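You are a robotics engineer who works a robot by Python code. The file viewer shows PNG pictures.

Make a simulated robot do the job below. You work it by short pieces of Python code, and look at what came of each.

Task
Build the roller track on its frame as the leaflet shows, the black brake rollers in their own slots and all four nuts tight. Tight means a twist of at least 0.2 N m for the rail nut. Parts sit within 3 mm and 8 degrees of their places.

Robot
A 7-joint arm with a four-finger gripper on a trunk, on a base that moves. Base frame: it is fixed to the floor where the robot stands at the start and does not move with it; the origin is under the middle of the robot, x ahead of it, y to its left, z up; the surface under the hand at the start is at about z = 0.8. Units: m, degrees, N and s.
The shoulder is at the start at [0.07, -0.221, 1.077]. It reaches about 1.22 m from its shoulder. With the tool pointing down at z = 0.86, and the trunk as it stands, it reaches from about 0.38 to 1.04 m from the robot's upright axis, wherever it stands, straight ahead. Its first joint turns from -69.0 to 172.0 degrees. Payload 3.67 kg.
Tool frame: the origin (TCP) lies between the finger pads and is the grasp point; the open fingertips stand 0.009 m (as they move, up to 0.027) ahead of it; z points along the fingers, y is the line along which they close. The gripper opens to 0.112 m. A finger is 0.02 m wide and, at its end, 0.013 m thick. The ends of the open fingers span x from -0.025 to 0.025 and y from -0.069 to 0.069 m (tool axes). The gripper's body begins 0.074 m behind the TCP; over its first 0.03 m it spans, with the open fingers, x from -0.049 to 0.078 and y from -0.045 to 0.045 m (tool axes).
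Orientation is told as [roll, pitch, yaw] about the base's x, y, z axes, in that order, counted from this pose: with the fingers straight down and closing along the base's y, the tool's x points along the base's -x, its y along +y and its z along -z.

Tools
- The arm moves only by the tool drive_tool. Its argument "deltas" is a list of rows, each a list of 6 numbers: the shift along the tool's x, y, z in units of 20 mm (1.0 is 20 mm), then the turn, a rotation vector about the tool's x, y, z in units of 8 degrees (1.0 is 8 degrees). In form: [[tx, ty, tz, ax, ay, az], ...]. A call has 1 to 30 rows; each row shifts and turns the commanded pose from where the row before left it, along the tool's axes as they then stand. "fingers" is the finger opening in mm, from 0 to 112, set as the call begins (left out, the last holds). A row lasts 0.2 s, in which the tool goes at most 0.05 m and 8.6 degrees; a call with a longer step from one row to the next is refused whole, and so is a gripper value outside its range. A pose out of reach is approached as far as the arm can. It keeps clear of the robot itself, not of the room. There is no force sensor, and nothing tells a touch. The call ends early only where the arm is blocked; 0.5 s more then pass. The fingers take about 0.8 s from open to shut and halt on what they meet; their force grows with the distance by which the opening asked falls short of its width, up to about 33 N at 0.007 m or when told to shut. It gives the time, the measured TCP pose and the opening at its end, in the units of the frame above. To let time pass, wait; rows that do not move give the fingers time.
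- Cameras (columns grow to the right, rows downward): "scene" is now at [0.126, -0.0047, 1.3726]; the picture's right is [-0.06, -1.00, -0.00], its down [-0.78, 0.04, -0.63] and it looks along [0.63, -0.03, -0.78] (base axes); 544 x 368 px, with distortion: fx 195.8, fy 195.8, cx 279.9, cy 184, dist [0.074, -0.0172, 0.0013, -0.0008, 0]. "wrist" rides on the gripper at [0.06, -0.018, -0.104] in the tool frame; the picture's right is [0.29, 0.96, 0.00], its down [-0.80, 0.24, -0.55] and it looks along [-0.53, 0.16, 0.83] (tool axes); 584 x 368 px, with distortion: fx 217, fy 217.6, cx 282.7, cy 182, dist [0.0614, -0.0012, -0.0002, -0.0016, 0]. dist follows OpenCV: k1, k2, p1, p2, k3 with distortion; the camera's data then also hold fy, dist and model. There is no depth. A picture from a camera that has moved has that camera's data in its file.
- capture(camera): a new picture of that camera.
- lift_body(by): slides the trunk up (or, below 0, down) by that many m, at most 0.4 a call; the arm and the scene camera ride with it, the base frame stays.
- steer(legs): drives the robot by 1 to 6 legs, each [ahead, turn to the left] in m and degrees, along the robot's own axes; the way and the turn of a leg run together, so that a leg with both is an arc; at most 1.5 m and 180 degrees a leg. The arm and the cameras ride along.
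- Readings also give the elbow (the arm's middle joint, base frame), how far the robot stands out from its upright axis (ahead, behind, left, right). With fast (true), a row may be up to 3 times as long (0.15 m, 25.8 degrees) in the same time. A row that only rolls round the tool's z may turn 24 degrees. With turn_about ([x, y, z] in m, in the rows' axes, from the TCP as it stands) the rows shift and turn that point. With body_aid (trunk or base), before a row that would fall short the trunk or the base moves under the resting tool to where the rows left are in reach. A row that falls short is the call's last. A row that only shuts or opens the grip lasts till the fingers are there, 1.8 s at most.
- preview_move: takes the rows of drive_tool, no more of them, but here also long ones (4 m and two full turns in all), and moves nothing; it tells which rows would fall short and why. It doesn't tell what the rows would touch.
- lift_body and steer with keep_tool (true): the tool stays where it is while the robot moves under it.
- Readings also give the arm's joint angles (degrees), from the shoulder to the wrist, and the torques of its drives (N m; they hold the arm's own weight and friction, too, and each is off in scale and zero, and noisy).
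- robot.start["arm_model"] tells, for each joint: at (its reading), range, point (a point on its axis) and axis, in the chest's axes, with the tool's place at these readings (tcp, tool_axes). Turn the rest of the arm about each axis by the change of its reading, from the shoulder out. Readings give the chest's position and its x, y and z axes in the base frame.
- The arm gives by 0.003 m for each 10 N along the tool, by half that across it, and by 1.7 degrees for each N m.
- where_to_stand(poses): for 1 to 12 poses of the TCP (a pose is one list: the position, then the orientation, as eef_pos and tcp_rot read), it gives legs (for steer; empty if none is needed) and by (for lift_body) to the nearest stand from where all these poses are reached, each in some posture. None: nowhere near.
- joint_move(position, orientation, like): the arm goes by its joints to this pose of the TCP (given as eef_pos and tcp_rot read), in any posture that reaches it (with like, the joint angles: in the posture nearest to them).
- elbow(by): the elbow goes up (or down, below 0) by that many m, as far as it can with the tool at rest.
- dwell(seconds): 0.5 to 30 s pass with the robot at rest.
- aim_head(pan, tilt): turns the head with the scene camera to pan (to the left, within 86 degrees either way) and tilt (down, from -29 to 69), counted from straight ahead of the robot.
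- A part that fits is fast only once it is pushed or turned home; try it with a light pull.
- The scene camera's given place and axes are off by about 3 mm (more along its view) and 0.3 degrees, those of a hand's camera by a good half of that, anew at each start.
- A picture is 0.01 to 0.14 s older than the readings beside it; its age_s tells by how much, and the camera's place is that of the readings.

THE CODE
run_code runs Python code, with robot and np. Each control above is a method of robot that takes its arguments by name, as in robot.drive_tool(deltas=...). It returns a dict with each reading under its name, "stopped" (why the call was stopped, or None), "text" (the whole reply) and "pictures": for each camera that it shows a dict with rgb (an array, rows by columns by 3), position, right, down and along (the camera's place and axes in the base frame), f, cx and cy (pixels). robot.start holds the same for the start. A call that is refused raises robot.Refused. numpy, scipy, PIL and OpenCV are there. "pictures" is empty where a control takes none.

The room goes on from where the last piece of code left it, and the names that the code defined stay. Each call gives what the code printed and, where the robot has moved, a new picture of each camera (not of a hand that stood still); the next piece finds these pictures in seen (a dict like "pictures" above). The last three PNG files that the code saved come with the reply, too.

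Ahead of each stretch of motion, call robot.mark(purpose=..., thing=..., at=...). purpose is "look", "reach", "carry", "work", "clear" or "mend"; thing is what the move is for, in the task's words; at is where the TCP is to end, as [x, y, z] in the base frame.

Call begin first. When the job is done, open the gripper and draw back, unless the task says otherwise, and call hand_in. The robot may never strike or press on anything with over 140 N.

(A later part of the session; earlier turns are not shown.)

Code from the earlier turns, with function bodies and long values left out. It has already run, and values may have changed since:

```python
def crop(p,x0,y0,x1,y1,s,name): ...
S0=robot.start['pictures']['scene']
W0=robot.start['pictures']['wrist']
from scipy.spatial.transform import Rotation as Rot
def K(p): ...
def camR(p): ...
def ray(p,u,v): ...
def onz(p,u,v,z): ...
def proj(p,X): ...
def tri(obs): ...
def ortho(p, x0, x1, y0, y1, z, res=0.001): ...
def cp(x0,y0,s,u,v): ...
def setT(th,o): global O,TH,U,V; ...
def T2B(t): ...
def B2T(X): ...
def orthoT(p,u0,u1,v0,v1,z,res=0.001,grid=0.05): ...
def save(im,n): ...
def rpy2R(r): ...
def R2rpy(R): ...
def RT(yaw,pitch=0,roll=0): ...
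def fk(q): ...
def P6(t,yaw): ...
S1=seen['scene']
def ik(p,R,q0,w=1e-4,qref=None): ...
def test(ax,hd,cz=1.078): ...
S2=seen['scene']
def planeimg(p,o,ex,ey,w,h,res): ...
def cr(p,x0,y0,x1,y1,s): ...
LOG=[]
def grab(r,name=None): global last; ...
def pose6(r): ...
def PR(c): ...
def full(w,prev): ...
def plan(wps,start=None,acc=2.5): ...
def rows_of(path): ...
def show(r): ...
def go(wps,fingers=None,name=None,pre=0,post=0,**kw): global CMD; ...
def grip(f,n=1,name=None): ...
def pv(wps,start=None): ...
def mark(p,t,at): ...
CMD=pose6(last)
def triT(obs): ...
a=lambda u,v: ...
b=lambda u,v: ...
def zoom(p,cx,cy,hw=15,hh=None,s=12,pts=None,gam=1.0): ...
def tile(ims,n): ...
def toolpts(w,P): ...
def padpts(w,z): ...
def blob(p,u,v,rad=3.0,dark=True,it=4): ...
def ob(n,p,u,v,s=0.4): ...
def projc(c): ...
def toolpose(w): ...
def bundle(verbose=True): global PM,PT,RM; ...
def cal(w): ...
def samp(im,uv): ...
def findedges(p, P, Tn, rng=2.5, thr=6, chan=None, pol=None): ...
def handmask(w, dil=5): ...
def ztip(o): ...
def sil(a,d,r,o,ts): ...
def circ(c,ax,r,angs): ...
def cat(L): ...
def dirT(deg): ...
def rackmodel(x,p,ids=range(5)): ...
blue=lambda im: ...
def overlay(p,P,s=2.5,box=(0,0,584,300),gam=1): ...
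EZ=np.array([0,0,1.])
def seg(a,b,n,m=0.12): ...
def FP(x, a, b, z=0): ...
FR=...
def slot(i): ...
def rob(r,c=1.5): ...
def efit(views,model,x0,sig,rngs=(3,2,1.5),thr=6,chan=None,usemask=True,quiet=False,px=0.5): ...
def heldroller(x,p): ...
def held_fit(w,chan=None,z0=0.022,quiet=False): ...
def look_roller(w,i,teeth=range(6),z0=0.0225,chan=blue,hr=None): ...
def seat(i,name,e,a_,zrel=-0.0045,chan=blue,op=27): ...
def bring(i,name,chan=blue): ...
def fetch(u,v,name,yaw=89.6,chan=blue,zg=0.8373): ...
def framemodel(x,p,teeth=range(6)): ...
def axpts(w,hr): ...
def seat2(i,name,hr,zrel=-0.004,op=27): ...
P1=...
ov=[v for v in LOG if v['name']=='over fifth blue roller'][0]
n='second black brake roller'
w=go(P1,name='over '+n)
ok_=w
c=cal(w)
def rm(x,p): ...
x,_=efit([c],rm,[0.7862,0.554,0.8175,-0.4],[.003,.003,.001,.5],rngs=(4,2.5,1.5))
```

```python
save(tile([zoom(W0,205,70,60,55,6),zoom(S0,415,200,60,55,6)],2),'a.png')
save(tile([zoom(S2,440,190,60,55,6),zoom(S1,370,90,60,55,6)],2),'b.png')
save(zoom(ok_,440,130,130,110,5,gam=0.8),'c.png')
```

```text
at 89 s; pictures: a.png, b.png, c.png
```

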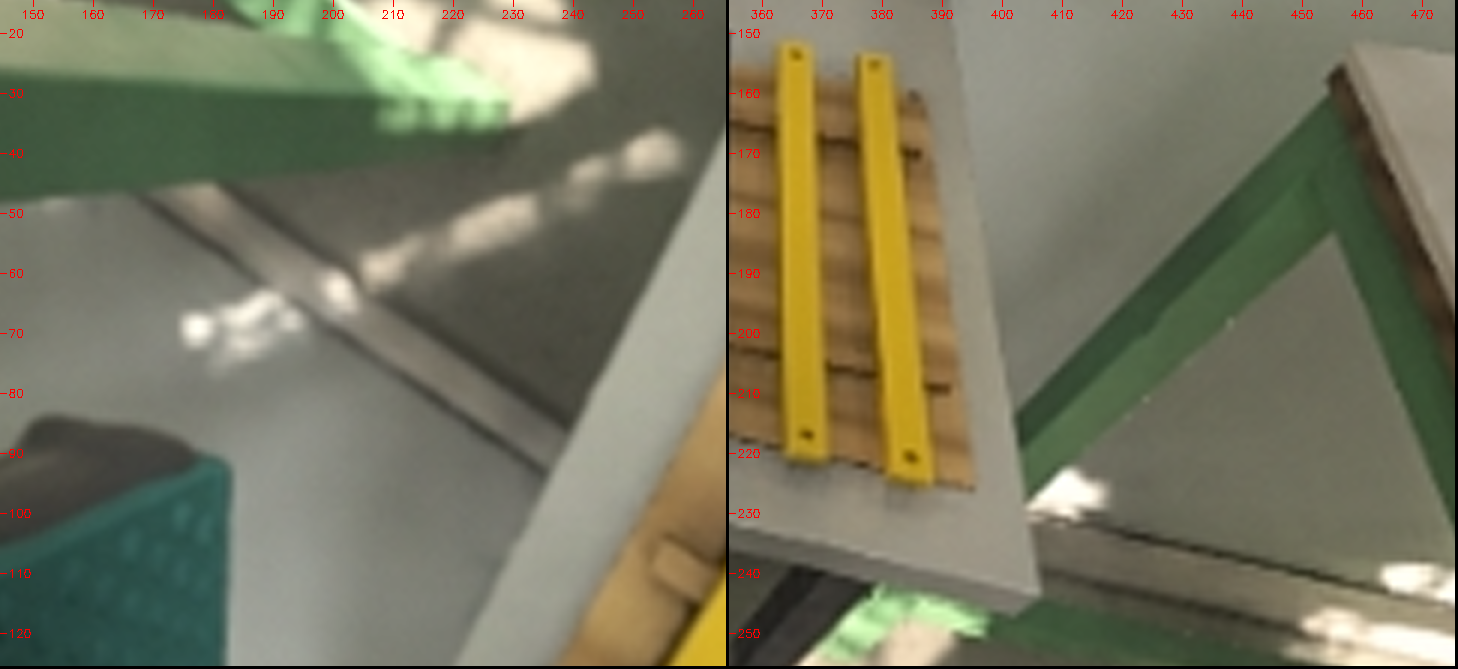

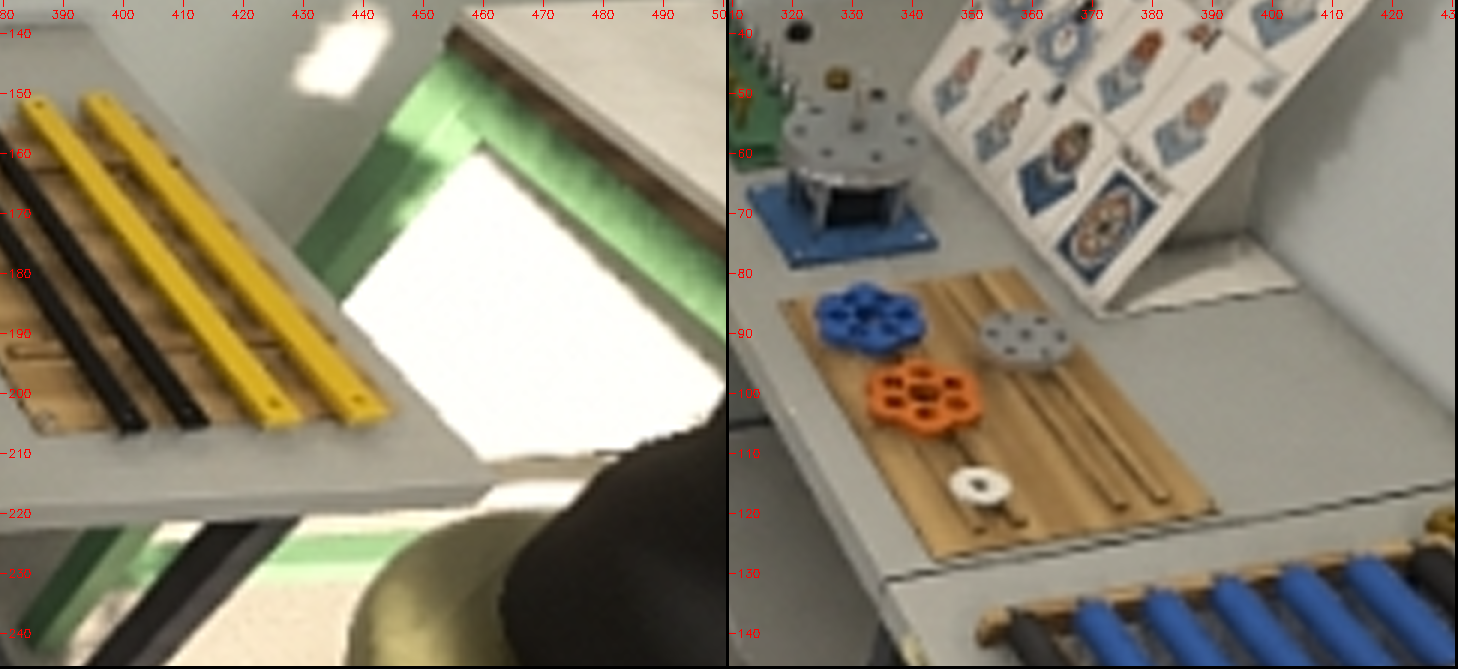

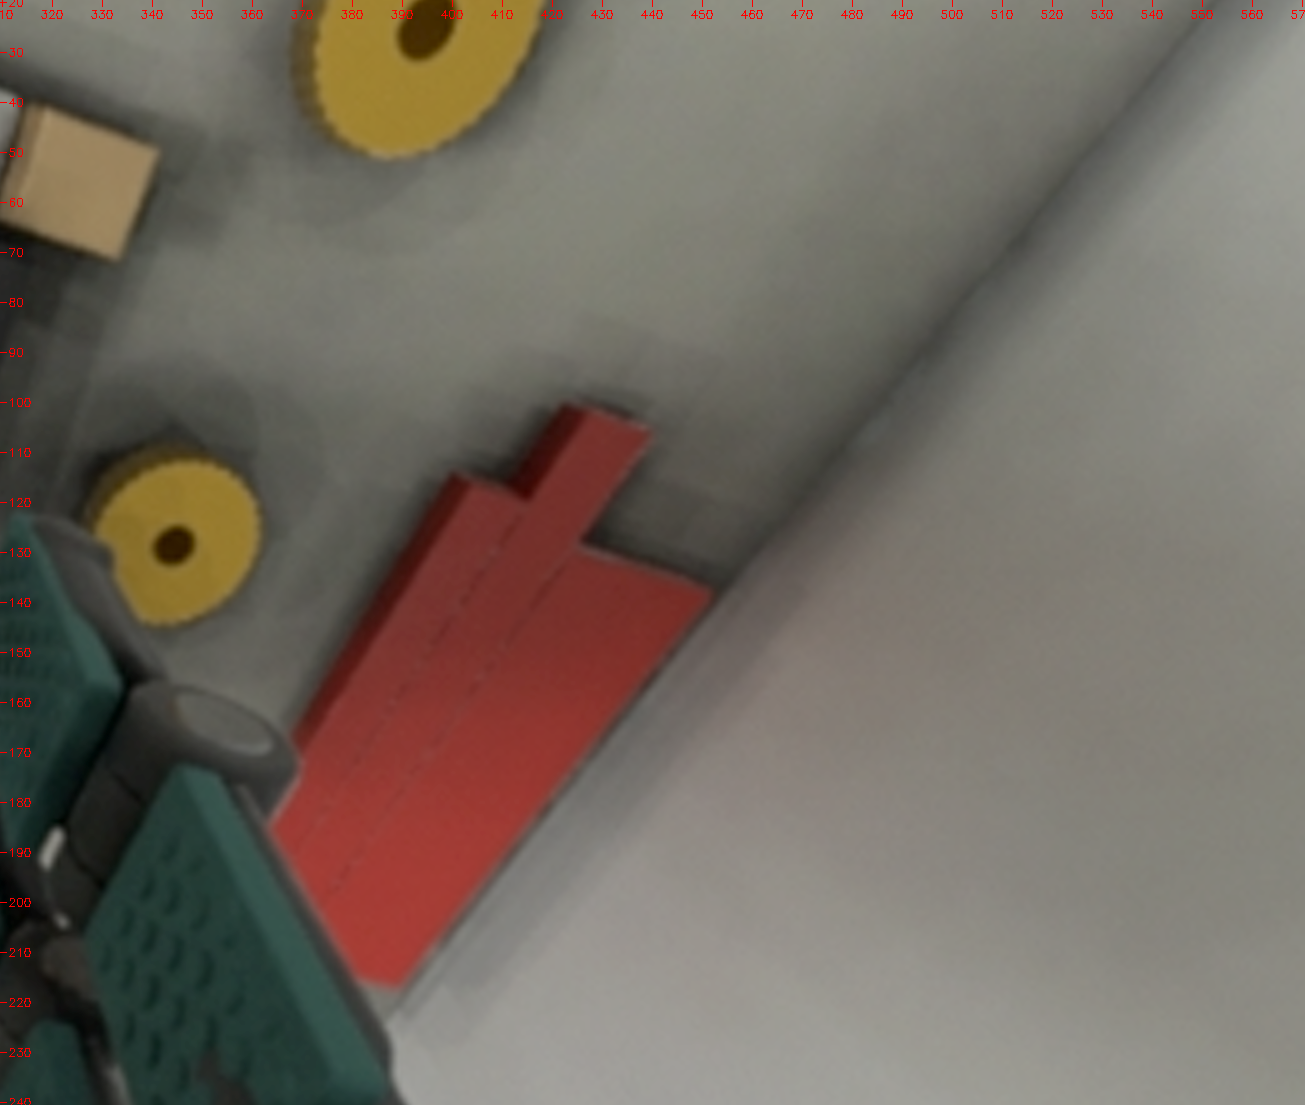

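```python
for z in (0,0.06,0.08,0.1):
    print(z,'W0 bottom',[B2T(onz(W0,*q,z))[:2] for q in((181,45),(238,86))],'top',[B2T(onz(W0,*q,z))[:2] for q in((167,48),(236,93))])
    print('   S0 bottom',[B2T(onz(S0,*q,z))[:2] for q in((408,240),(460,253))],'top',[B2T(onz(S0,*q,z))[:2] for q in((408,230),(470,244))])
print('table back edge W0',B2T(onz(W0,194,177,0.80)),B2T(onz(W0,300,226,0.80)),'S0',B2T(onz(S0,391,140,0.8)))
oc=cal(ov);kc=cal(ok_)
a=lambda u,v:(oc,*cp(0,0,3.5,u,v))
for nme,pa,pk in (('tab far',(237,461),(440,105)),('tab near',(298,475),(427.5,101)),('low corner',(340,432),(404,115)),('top corner',(50,335),(452,138.5)),('inner',(213,378),(425.5,128.5)),('low foot',(360,420),(400,114)),('tab foot',(318,466),(422,100))):
    print(nme,triT([a(*pa),(kc,*pk)]))
for nme,pa,pk in (('nut2',(533,422),(344.3,128.5)),('nut3',(540,663),(395,24.7))):
    print(nme,triT([(oc,*blob(oc,*cp(0,0,3.5,*pa),6)),(kc,*blob(kc,*pk,8))]))
print(B2T(onz(kc,389,217,0.806)))
save(planeimg(kc,T2B((0.72,0.47,0.80)),-V,U,0.15,0.22,0.0003),'a.png')
```

```text
0 W0 bottom [array([ 0.9191, -0.6023]), array([ 0.9246, -0.3178])] top [array([ 0.9661, -0.6494]), array([ 0.9595, -0.3115])]
   S0 bottom [array([ 0.917 , -0.7139]), array([ 0.9075, -1.0263])] top [array([ 0.9993, -0.7267]), array([ 0.9941, -1.11  ])]
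0.06 W0 bottom [array([ 0.9041, -0.5844]), array([ 0.9093, -0.3144])] top [array([ 0.9487, -0.6291]), array([ 0.9424, -0.3084])]
   S0 bottom [array([ 0.8823, -0.6813]), array([ 0.8731, -0.98  ])] top [array([ 0.961 , -0.6935]), array([ 0.956 , -1.0601])]
0.08 W0 bottom [array([ 0.899 , -0.5784]), array([ 0.9042, -0.3132])] top [array([ 0.9429, -0.6223]), array([ 0.9367, -0.3074])]
   S0 bottom [array([ 0.8707, -0.6704]), array([ 0.8617, -0.9646])] top [array([ 0.9482, -0.6824]), array([ 0.9433, -1.0434])]
0.1 W0 bottom [array([ 0.894 , -0.5725]), array([ 0.8991, -0.3121])] top [array([ 0.9371, -0.6156]), array([ 0.9311, -0.3063])]
   S0 bottom [array([ 0.8591, -0.6596]), array([ 0.8502, -0.9492])] top [array([ 0.9354, -0.6714]), array([ 0.9306, -1.0268])]
table back edge W0 [ 0.9268 -0.2671  0.8   ] [ 0.9187 -0.0016  0.8   ] S0 [ 0.9341 -0.279   0.8   ]
tab far (array([0.8993, 0.6066, 0.8051]), [array([0.73, 0.06]), array([0.5 , 0.23])])
tab near (array([0.8885, 0.6068, 0.8046]), [array([0.27, 0.02]), array([0.19, 0.09])])
low corner (array([0.8781, 0.5931, 0.8045]), [array([0.53, 0.07]), array([0.35, 0.18])])
top corner (array([0.9243, 0.5867, 0.8071]), [array([-0.08, -0.01]), array([-0.04, -0.02])])
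inner (array([0.9005, 0.5881, 0.8046]), [array([-0.29, -0.04]), array([-0.17, -0.09])])
low foot (array([0.878 , 0.5922, 0.7984]), [array([0.14, 0.02]), array([0.09, 0.05])])
tab foot (array([0.8874, 0.6061, 0.7999]), [array([0.48, 0.05]), array([0.34, 0.16])])
nut2 (array([0.8337, 0.5731, 0.8146]), [array([0.3 , 0.06]), array([0.21, 0.11])])
nut3 (array([0.8349, 0.6394, 0.8143]), [array([0.23, 0.02]), array([0.27, 0.12])])
[0.9236 0.4951 0.806 ]
at 89 s; pictures: a.png
```

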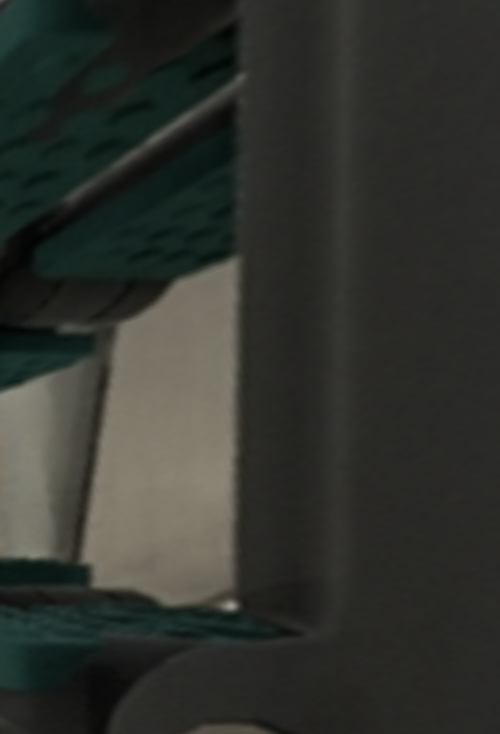

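```python
at2=go([([0.7857,0.5551,0.837],dict(v=0.08))],fingers=35,name='at '+n)
g=grip(18,name='grip '+n);assert 0.022<g['opening']<0.025
s=slot(7)+[0.0018,-0.0002,0];mark("carry",n,(s[0],s[1],0.856))
P2=[([CMD[0],CMD[1],0.90],dict(b=0.035,v=0.15)),([0.62,0.50,0.948,-50],dict(b=0.06)),([s[0],s[1]+0.05,0.945,-3],dict(b=0.03)),([s[0],s[1],0.91,-0.1],dict(b=0.015)),([s[0],s[1],0.8755,-0.1],dict(v=0.06))]
t=robot.preview_move(deltas=rows_of(plan(P2)))['text'];print(t);assert 'every row' in t
hk=go(P2,name='hover '+n)
e,a_,hr=look_roller(hk,7,teeth=range(3,6),chan=None)
save(tile([zoom(hk,310,55,32,32,7,axpts(hk,hr),0.4),zoom(g,310,55,32,32,7,axpts(g,hr),0.4),zoom(hk,262,205,32,32,7,axpts(hk,hr),0.5)],3),'b.png')
```

```text
t=90.3 at [0.7853 0.554  0.8391] [-90.6   0.1   0.1] err mm [-0.4 -1.1  2.1] [-0.2  0.1  0.1] open 0.035 stop None 
   q [129.4, -12.0, -4.8, 84.7, 16.1, -45.6, 105.7] tau [42.66, 5.46, -2.76, -11.77, 0.04, -0.15, -0.06] chest z 1.0761
t=91.3 at [0.7857 0.554  0.8387] [-90.5   0.1   0. ] err mm [-0.  -1.1  1.7] [-0.1  0.1  0. ] open 0.0237 stop None 
   q [129.4, -11.9, -4.8, 84.6, 16.1, -45.7, 105.6] tau [44.36, 6.17, -3.34, -12.29, -0.09, -0.05, -0.04] chest z 1.0761
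every row is in reach
t=95.8 at [0.5505 0.0991 0.8755] [-0.4  0.3  0.2] err mm [-1.5 -0.2  0. ] [-0.3  0.3  0.2] open 0.0171 stop None 
   q [164.8, 28.0, -23.9, 130.5, -39.0, -29.1, 24.0] tau [21.09, -21.97, 6.11, -8.36, -0.02, -0.2, -0.02] chest z 1.0768
  n [69] med px 0.31
  n [16] med px 0.41
true-cmd mm [-1.9  0.5  0.2] frame shift [ 0.2  0.  -0.3] -0.14 held [ 0.0004 -0.0006  0.0229 -0.0038  0.      0.012   0.102 ] 
roller-slot mm [-0.3 -0.3 15.5] ang 0.07
at 96 s; pictures: scene, wrist, a.png, b.png
```

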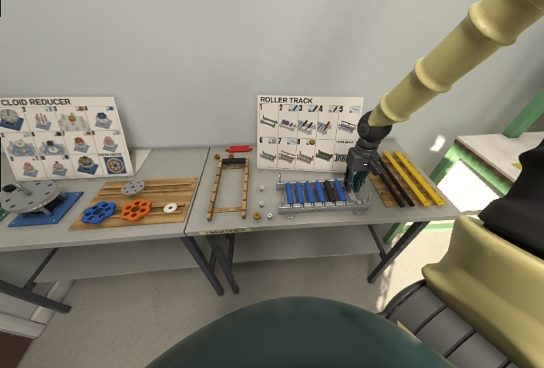

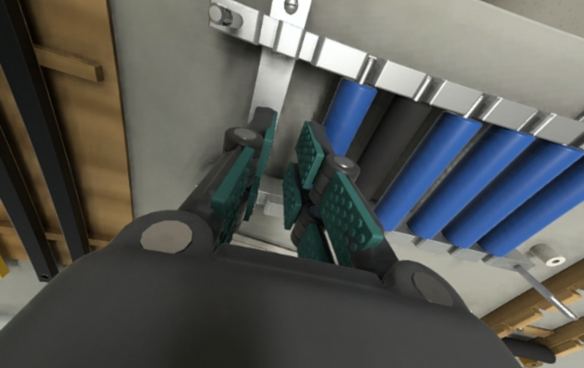

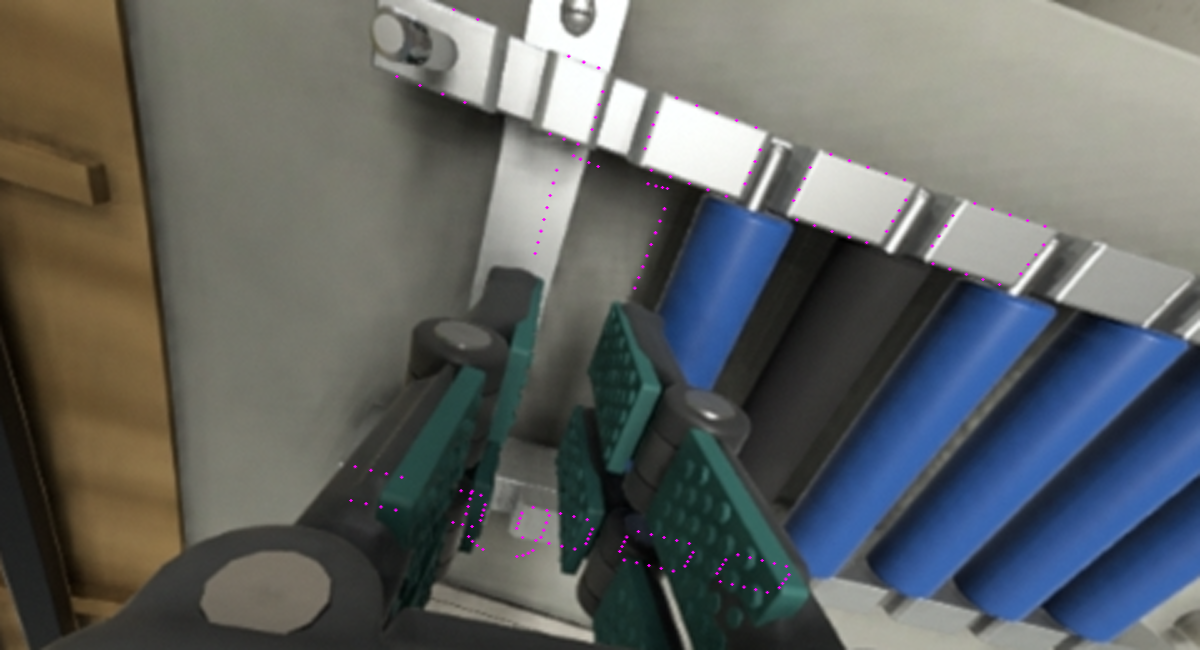

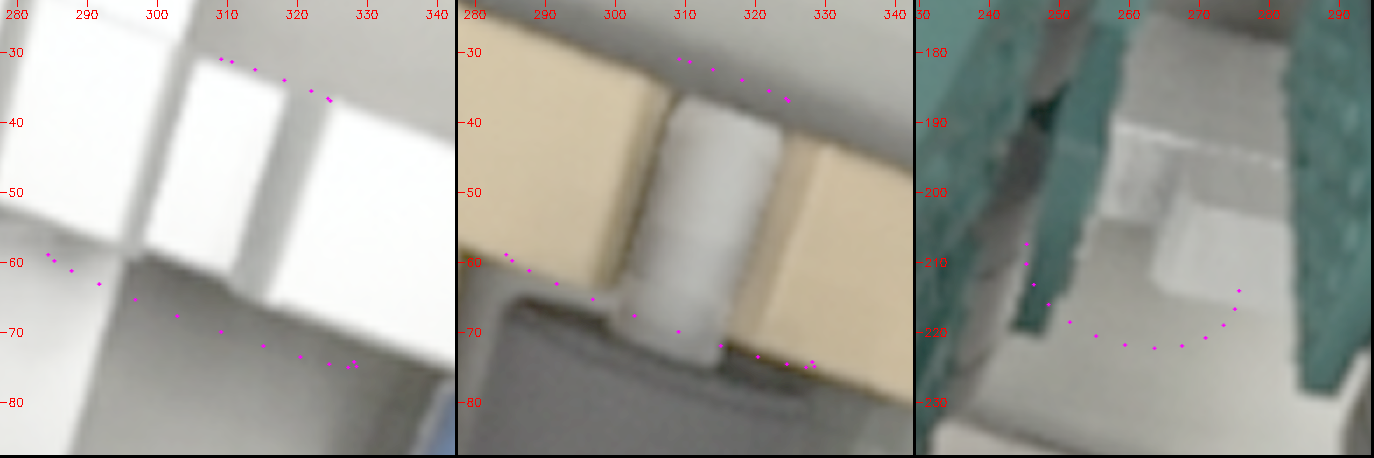

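```python
Sx=seen['scene']
save(tile([zoom(S2,232,165,25,20,12),zoom(Sx,232,165,25,20,12),zoom(hk,535,345,45,22,7,gam=0.7)],2),'a.png')
print('at',held_fit(at2,None,0.021),'grip',held_fit(g,None,0.021))
save(tile([zoom(at2,285,140,75,100,4,gam=0.55),zoom(g,285,140,75,100,4,gam=0.55)],2),'b.png')
```

```text
n [20] med px 0.13
  n [24] med px 0.21
at [ 0.0009 -0.0005  0.0201 -0.0431  0.      0.0119  0.102 ] grip [-0.0002 -0.0002  0.0204  0.0632  0.      0.0119  0.102 ]
at 96 s; pictures: a.png, b.png
```

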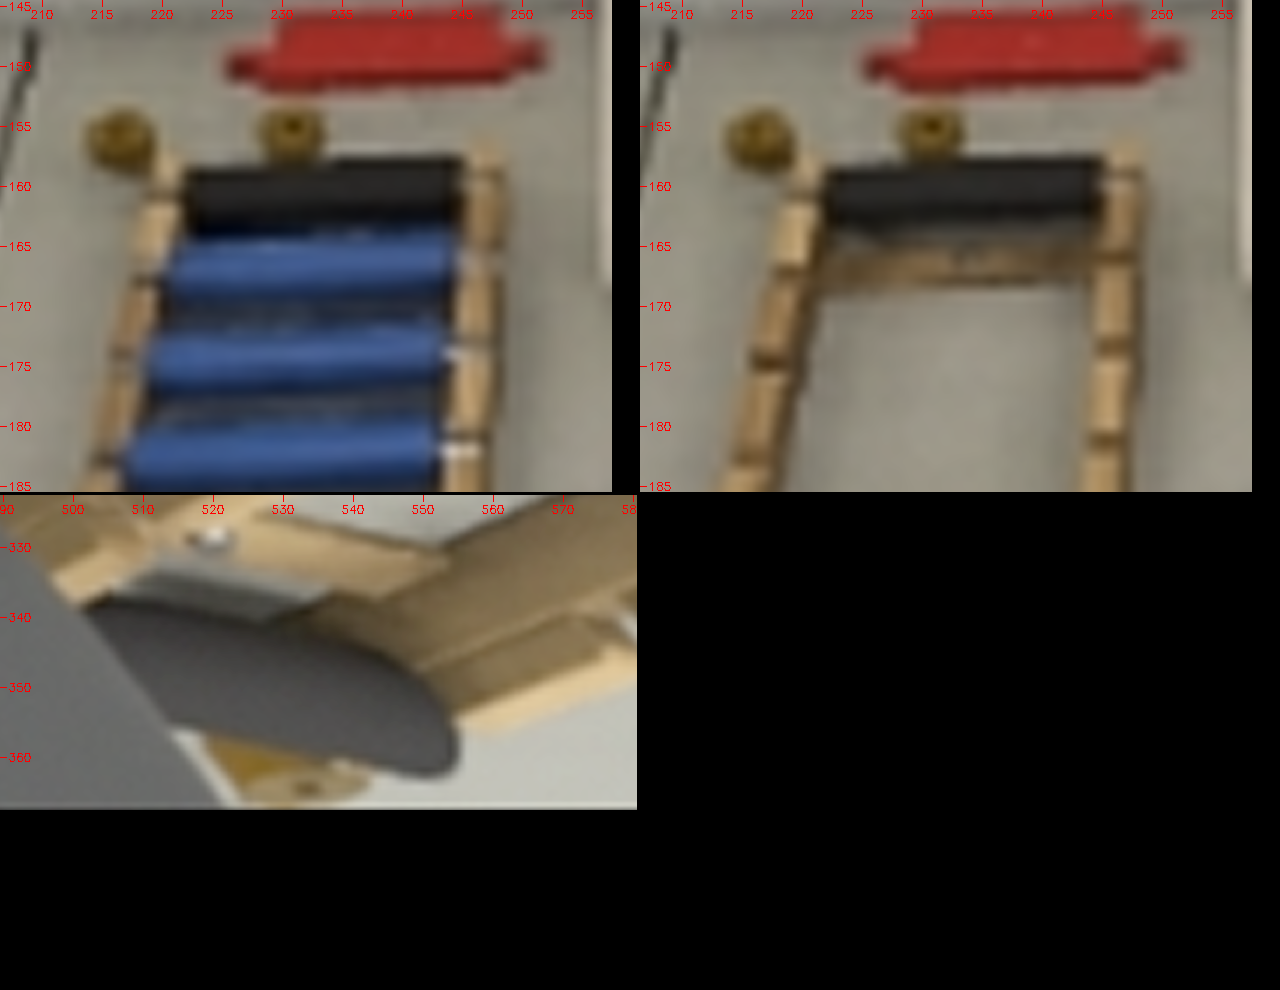

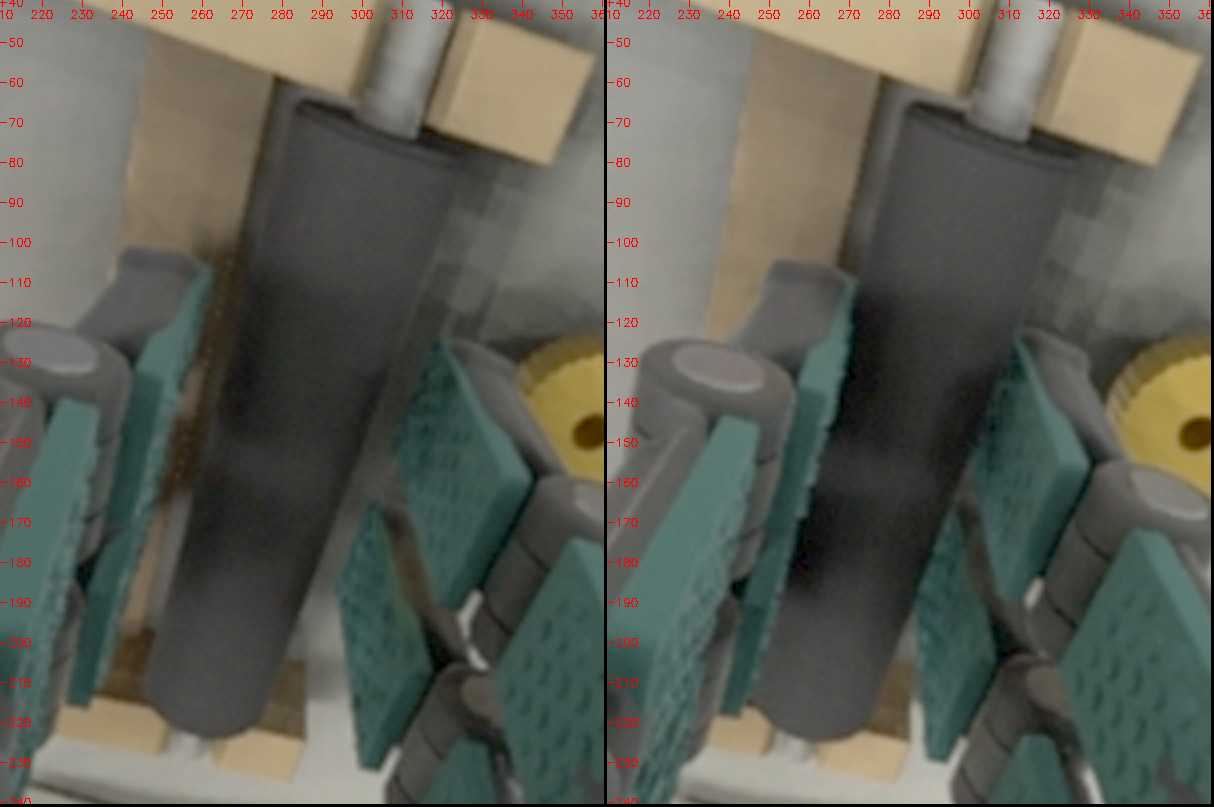

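```python
mark("mend",n,(0.7857,0.556,0.8335))
P1=[([CMD[0],CMD[1],0.915],dict(b=0.04)),([0.63,0.47,0.925,-30],dict(b=0.06)),([0.7857,0.556,0.905,-90.4],dict(b=0.03)),([0.7857,0.556,0.865,-90.4],dict(b=0.01)),([0.7857,0.556,0.8335],dict(v=0.07))]
t=robot.preview_move(deltas=rows_of(plan(P1)))['text'];print(t);assert 'every row' in t
at2=go(P1,fingers=35,name='at2 '+n)
g=grip(18,name='grip2 '+n);assert 0.022<g['opening']<0.025
hr=np.array([0,0.0001,0.020,0,0,0.012,0.102])
print(held_fit(g,None,0.02))
save(tile([zoom(g,310,55,32,32,7,axpts(g,hr),0.4),zoom(g,262,205,32,32,7,axpts(g,hr),0.5)],3),'b.png')
```

```text
every row is in reach
t=100.4 at [0.7851 0.5555 0.8352] [-90.4   0.2  -0.2] err mm [-0.6 -0.5  1.7] [-0.   0.2 -0.2] open 0.0351 stop None 
   q [129.0, -11.8, -4.5, 84.4, 15.7, -45.6, 105.9] tau [43.97, 4.99, -2.62, -11.37, -0.04, -0.16, -0.14] chest z 1.0765
t=101.5 at [0.7854 0.5553 0.8351] [-90.3   0.4  -0.2] err mm [-0.3 -0.7  1.6] [ 0.1  0.4 -0.2] open 0.0237 stop None 
   q [129.0, -11.7, -4.5, 84.4, 15.7, -45.7, 105.7] tau [44.36, 5.54, -3.08, -11.69, -0.14, -0.16, 0.03] chest z 1.0765
  n [22] med px 0.14
[ 0.0003 -0.0003  0.0152  0.1691  0.      0.0118  0.102 ]
at 102 s; pictures: scene, wrist, b.png
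```

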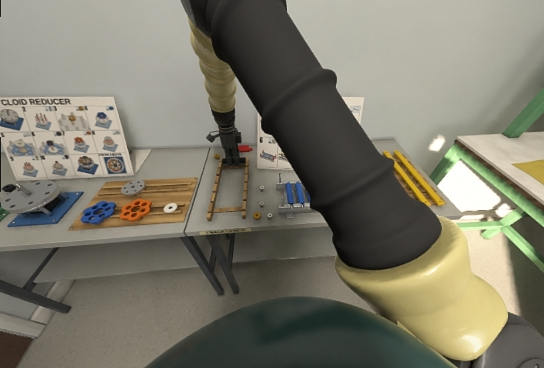

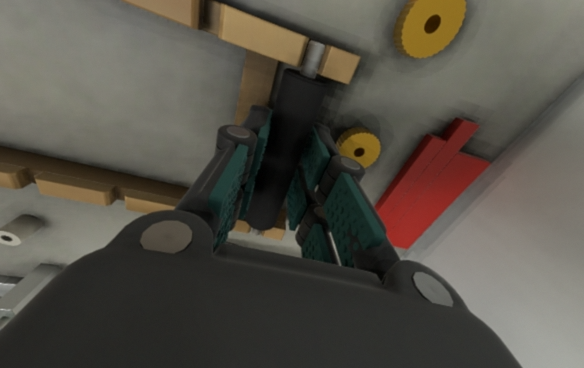

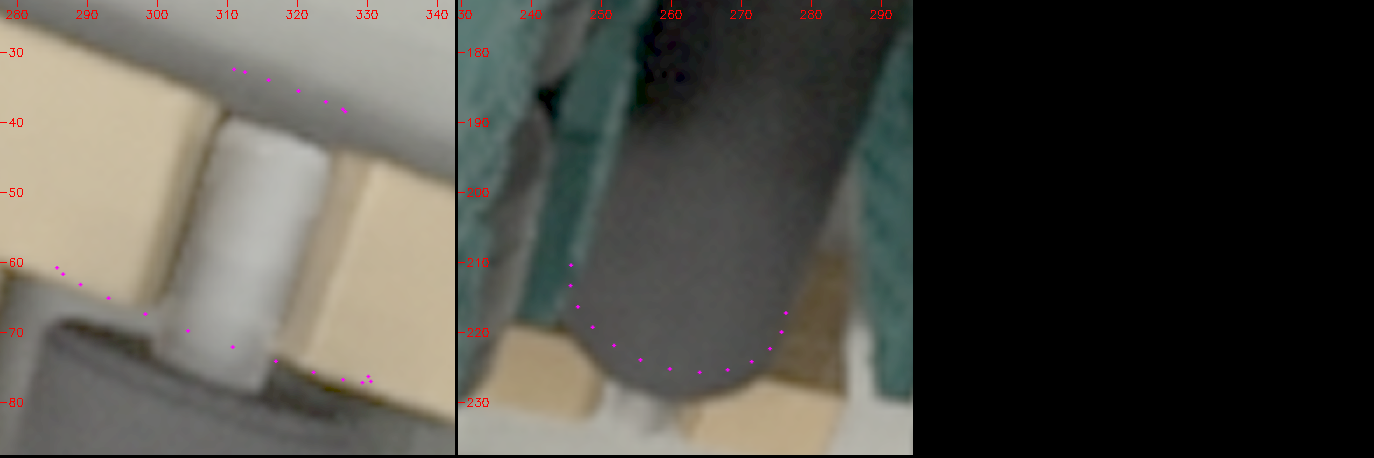

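```python
s=slot(7)+[0.0019-0.0033,-0.0004,0];mark("carry",n,(s[0],s[1],0.853))
P2=[([CMD[0],CMD[1],0.90],dict(b=0.035,v=0.12)),([0.62,0.50,0.948,-50],dict(b=0.06)),([s[0],s[1]+0.05,0.945,-3],dict(b=0.03)),([s[0],s[1],0.91,-0.1],dict(b=0.015)),([s[0],s[1],0.8735,-0.1],dict(v=0.06))]
hk=go(P2,name='hover2 '+n)
hr=np.array([-0.0033,0.0001,0.019,0,0,0.012,0.102])
hr2=efit([cal(hk)],heldroller,hr,[.002,.0005,.002,0.2,0,.0005,0],usemask=False,rngs=(2.5,1.5))[0];print(hr2)
e,a_,_=look_roller(hk,7,teeth=range(3,6),hr=hr2)
save(tile([zoom(hk,310,55,32,32,7,axpts(hk,hr2),0.4),zoom(hk,262,205,32,32,7,axpts(hk,hr2),0.5)],3),'b.png')
```

```text
t=106.0 at [0.5481 0.0997 0.8746] [-0.3  0.1  0.2] err mm [-0.7  0.6  1.1] [-0.2  0.1  0.2] open 0.0237 stop None 
   q [164.2, 26.9, -24.5, 131.0, -37.2, -27.7, 22.3] tau [21.77, -21.37, 5.82, -8.26, -0.1, -0.21, -0.05] chest z 1.0772
  n [27] med px 0.11
[-0.0038  0.0002  0.0192 -0.0043  0.      0.012   0.102 ]
  n [62] med px 0.31
true-cmd mm [-1.4  0.5  0.4] frame shift [-0.2  0.2  0.5] -0.07 held [-0.0038  0.0002  0.0192 -0.0043  0.      0.012   0.102 ] 
roller-slot mm [ 1.1  0.4 17.3] ang 0.03
at 106 s; pictures: scene, wrist, a.png, b.png
```

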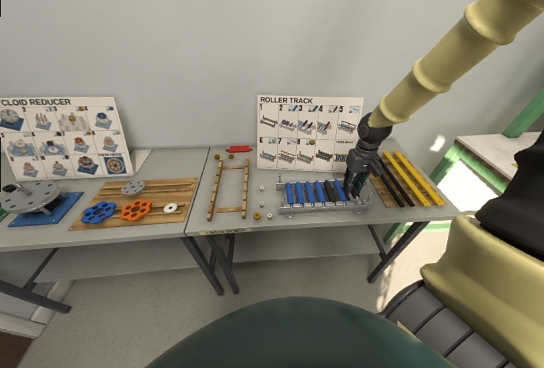

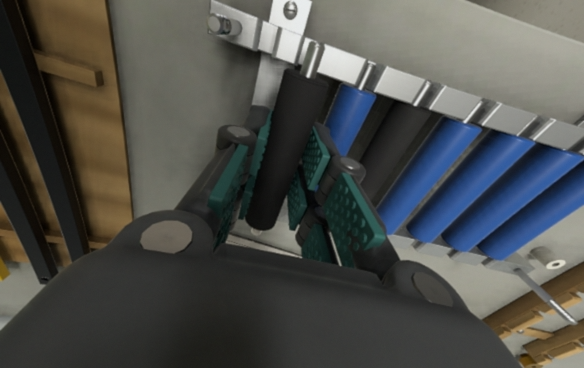

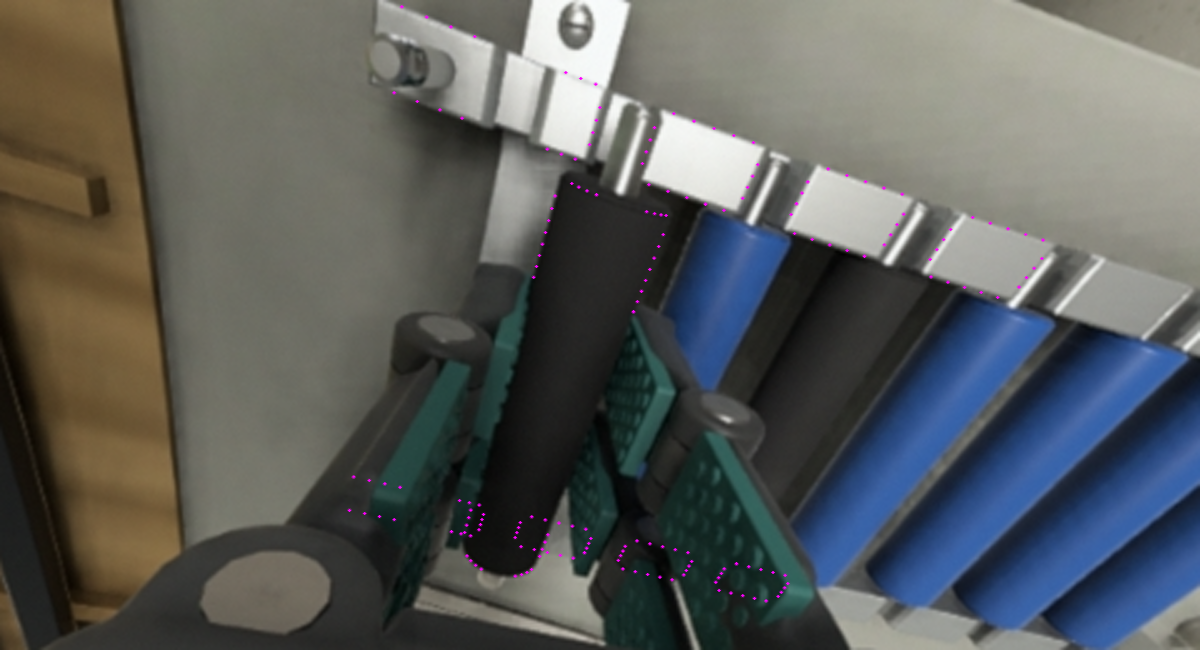

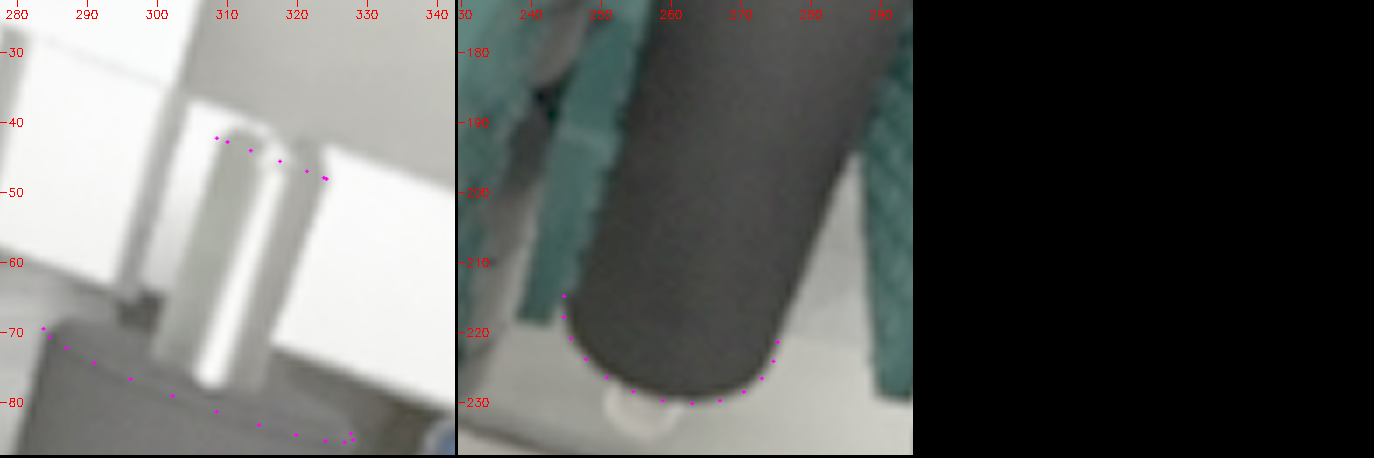

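```python
seat2(7,n,np.array([-0.0027,0.0003,0.0185,0.0,0,0.012,0.102]),zrel=-0.003)
```

```text
n [78] med px 0.28
true-cmd mm [-1.4  0.5  0.3] frame shift [-0.2  0.2  0.6] -0.04 held [-0.0027  0.0003  0.0185  0.      0.      0.012   0.102 ] 
roller-slot mm [-0.   0.4 17.9] ang -0.01
t=107.0 at [0.5479 0.0989 0.8542] [-0.3  0.   0.2] err mm [-0.9  0.2  1.6] [-0.2  0.   0.2] open 0.0237 stop None 
   q [161.5, 27.0, -24.6, 131.0, -37.7, -24.9, 22.6] tau [21.47, -20.6, 4.5, -7.75, -0.09, -0.33, 0.03] chest z 1.0772
  n [79] med px 0.21
true-cmd mm [-1.8  0.4  1. ] frame shift [0.4 0.2 0.6] -0.04 held [-0.0027  0.0003  0.0185  0.      0.      0.012   0.102 ] 
roller-slot mm [-0.4 -0.1 -2.2] ang 0.04
  n [38] med px 0.08
[-0.0007 -0.0002  0.016   0.041   0.      0.0118  0.102 ]
t=107.9 at [0.5475 0.0983 0.8532] [-0.3  0.   0.2] err mm [-1.3 -0.4  0.6] [-0.2  0.   0.2] open 0.027 stop None 
   q [161.4, 27.1, -24.7, 131.0, -37.7, -24.8, 22.6] tau [22.94, -20.54, 5.42, -7.7, -0.09, -0.16, -0.15] chest z 1.0772
  n [85] med px 0.24
  n [40] med px 0.09
true-cmd mm [-1.7  0.2  0.6] frame shift [-0.2 -0.2  0.2] -0.03 held [-0.0013  0.0002  0.0229  0.0641  0.      0.0118  0.102 ] 
roller-slot mm [-1.7 -0.4 -7.1] ang -0.06
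at 108 s; pictures: scene, wrist, a.png
```

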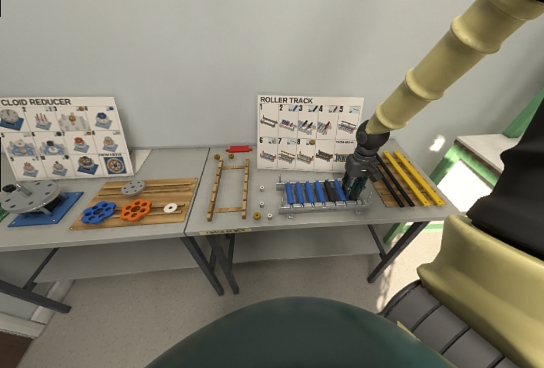

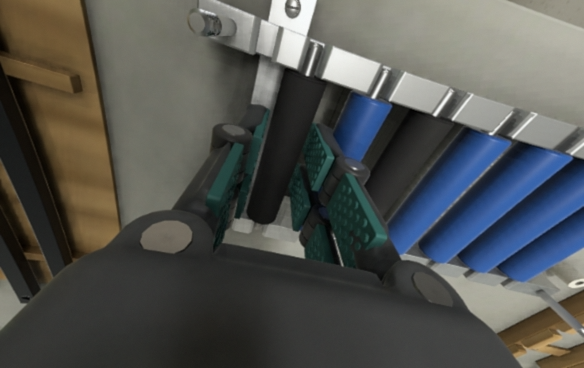

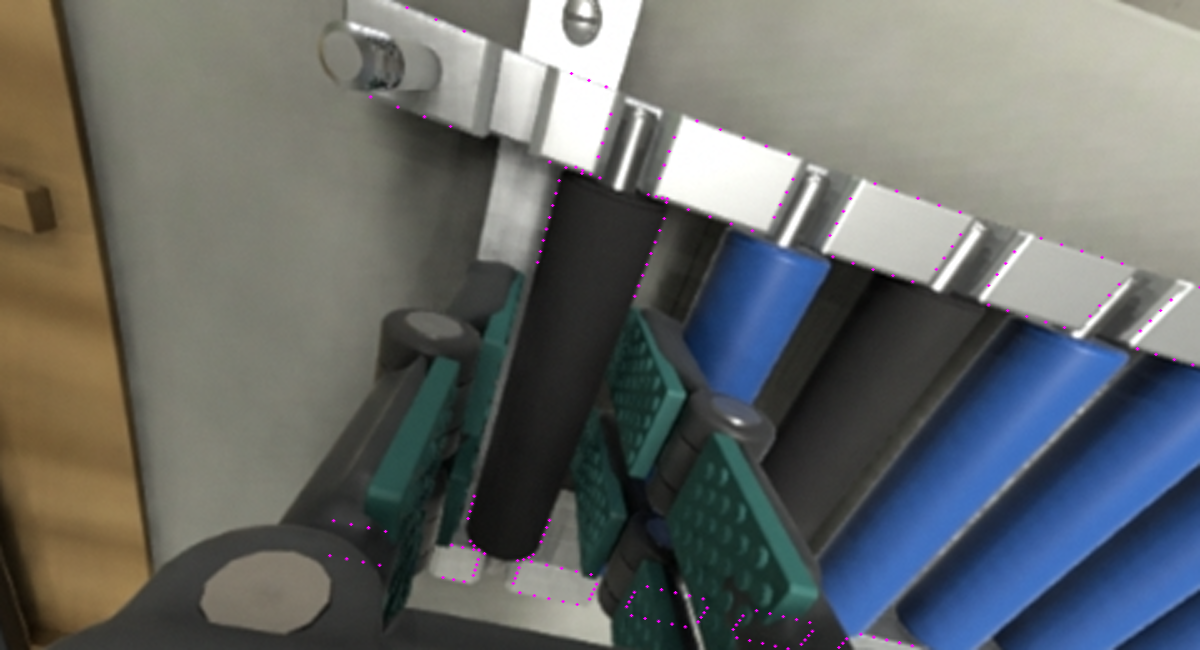

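```python
def moved(c,d):
    o=dict(c);Rr=Rot.from_rotvec(np.radians(d[3:6])).as_matrix();t=T2B(d[:3])-T2B([0,0,0])
    o['tcp']=c['tcp']+t;o['R']=Rr@c['R'];o['position']=o['tcp']+Rr@(c['position']-c['tcp'])
    for k in('right','down','along'): o[k]=Rr@c[k]
    return o
def register(w,modelpts,sig=(.001,.001,.001,.1,.1,.1),rngs=(3,2,1.3),thr=5,quiet=True):
    # corrects a picture's pose against known 3D edges
    c=cal(w)
    def m(d,p):
        P,Tn=modelpts(c)[:2];Rr=Rot.from_rotvec(np.radians(d[3:6])).as_matrix();t=T2B(d[:3])-T2B([0,0,0])
        return (P-c['tcp']-t)@Rr+c['tcp'],Tn@Rr
    d,sd=efit([c],m,np.zeros(6),sig,rngs=rngs,thr=thr,quiet=quiet)
    return moved(c,d),d
FV=[v for v in LOG if v['name'] in('w2','frame1','h1','h1b','s1') or v['name'].startswith(('hover','seat'))]
REG={}
for v in FV:
    c,d=register(v,lambda p:framemodel(FR,p));REG[v['name']]=c;print(v['name'][:28].ljust(28),np.round(d[:3]*1000,1),np.round(d[3:],2))
def studmodel(x,p):
    a=T2B((x[0],x[1],FR[2]));h=x[2];r=x[3]
    o=[sil(a,EZ,r,p['position'],np.linspace(0.008,h-0.003,14))]
    d=a-p['position'];az=np.degrees(np.arctan2(d@V,d@U))
    o.append(circ(a+EZ*(h-0.0005),EZ,r-0.0004,az+np.linspace(-60,60,7)))
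    return cat(o)
ST={}
for k,(a_,b_,names) in dict(NL=(-0.059,0.147,['frame1','h1','h1b','s1','hover second blue roller','seat second blue roller']),FL=(0.059,0.147,['w2','frame1','hover fifth blue roller','hover first black brake roller','seat first black brake roller','hover2 second black brake roller']),NR=(-0.059,-0.156,['hover second black brake roller','hover2 second black brake roller','seat second black brake roller']),FR=(0.059,-0.156,['hover fifth blue roller','hover first black brake roller','seat first black brake roller'])).items():
    p0=B2T(FP(FR,a_,b_));vs=[REG[n_] for n_ in names]
    x,sd=efit(vs,studmodel,[p0[0],p0[1],0.047,0.003],[.002,.003,.003,.0005],rngs=(4,3,2,1.5),thr=5);ST[k]=x
    d=T2B((x[0],x[1],FR[2]))-FP(FR,0,0);print(k,x,sd,'frame coords',round(d@dirT(FR[3]),4),round(d@dirT(90+FR[3]),4))
    ST[k+'im']=[zoom(v,*proj(v,T2B((x[0],x[1],FR[2]+0.025)))[0],40,30,4,proj(v,studmodel(x,v)[0])) for v in vs[-3:]]
save(tile(sum([ST.pop(k+'im') for k in('NL','FL','NR','FR')],[]),3),'a.png')
save(tile([orthoT(REG[k],0.475,0.51,0.035,0.125,FR[2],0.0001,0.01) for k in('hover second black brake roller','seat second black brake roller')]+[orthoT(REG['hover first black brake roller'],0.59,0.625,0.035,0.125,FR[2],0.0001,0.01)],1),'b.png')
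```

```text
w2                           [-0.  -0.1  0.3] [ 0.   -0.01 -0.02]
frame1                       [ 0.1 -0.   0.1] [-0.    0.05 -0.02]
h1                           [-0.  -0.1  0.1] [0.05 0.01 0.04]
h1b                          [-0.6 -0.6  0.8] [ 0.    0.03 -0.03]
s1                           [-0.2 -0.9 -0.6] [-0.02  0.   -0.05]
hover second blue roller     [ 0.2 -0.1  0.2] [-0.07  0.    0.04]
seat second blue roller      [ 0.7 -0.2 -0.8] [-0.02  0.01  0.01]
hover third blue roller      [ 0.3 -0.7 -1.6] [0.01 0.01 0.09]
seat third blue roller       [-0.6 -1.1 -1.7] [-0.01  0.03  0.06]
hover fourth blue roller     [ 0.7 -0.2  0.4] [-0.03  0.    0.06]
seat fourth blue roller      [-0.7 -0.3 -0.2] [-0.04 -0.03  0.02]
hover fifth blue roller      [-0.3 -0.7 -1. ] [-0.1   0.02  0.02]
seat fifth blue roller       [-0.6  0.1 -0.6] [0.01 0.02 0.06]
hover first black brake roll [-0.2 -0.7 -0.1] [-0.11  0.01  0.1 ]
seat first black brake rolle [ 0.2 -0.6 -1. ] [0.02 0.01 0.08]
hover second black brake rol [0.1 0.  0.3] [-0.06  0.05  0.11]
hover2 second black brake ro [ 0.3 -0.2 -0.6] [-0.09  0.05  0.01]
seat second black brake roll [-0.3 -0.2 -0.6] [-0.04  0.07  0.03]
  n [35, 33, 32, 34, 31, 31] med px 0.17
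NL [0.4922 0.3604 0.0459 0.003 ] [0.     0.0002 0.0002 0.    ] frame coords -0.0591 0.1468
  n [32, 35, 32, 9, 18, 32] med px 0.27
FL [0.6106 0.3599 0.0446 0.0029] [0.0001 0.0003 0.0002 0.0001] frame coords 0.0594 0.1468
  n [33, 33, 28] med px 0.26
NR [0.4912 0.06   0.0462 0.0027] [0.     0.0002 0.0009 0.    ] frame coords -0.0588 -0.1536
  n [0, 24, 24] med px 0.07
FR [0.6099 0.0567 0.0462 0.0017] [0.001  0.0009 0.0007 0.    ] frame coords 0.0598 -0.1564
at 108 s; pictures: a.png, b.png
```

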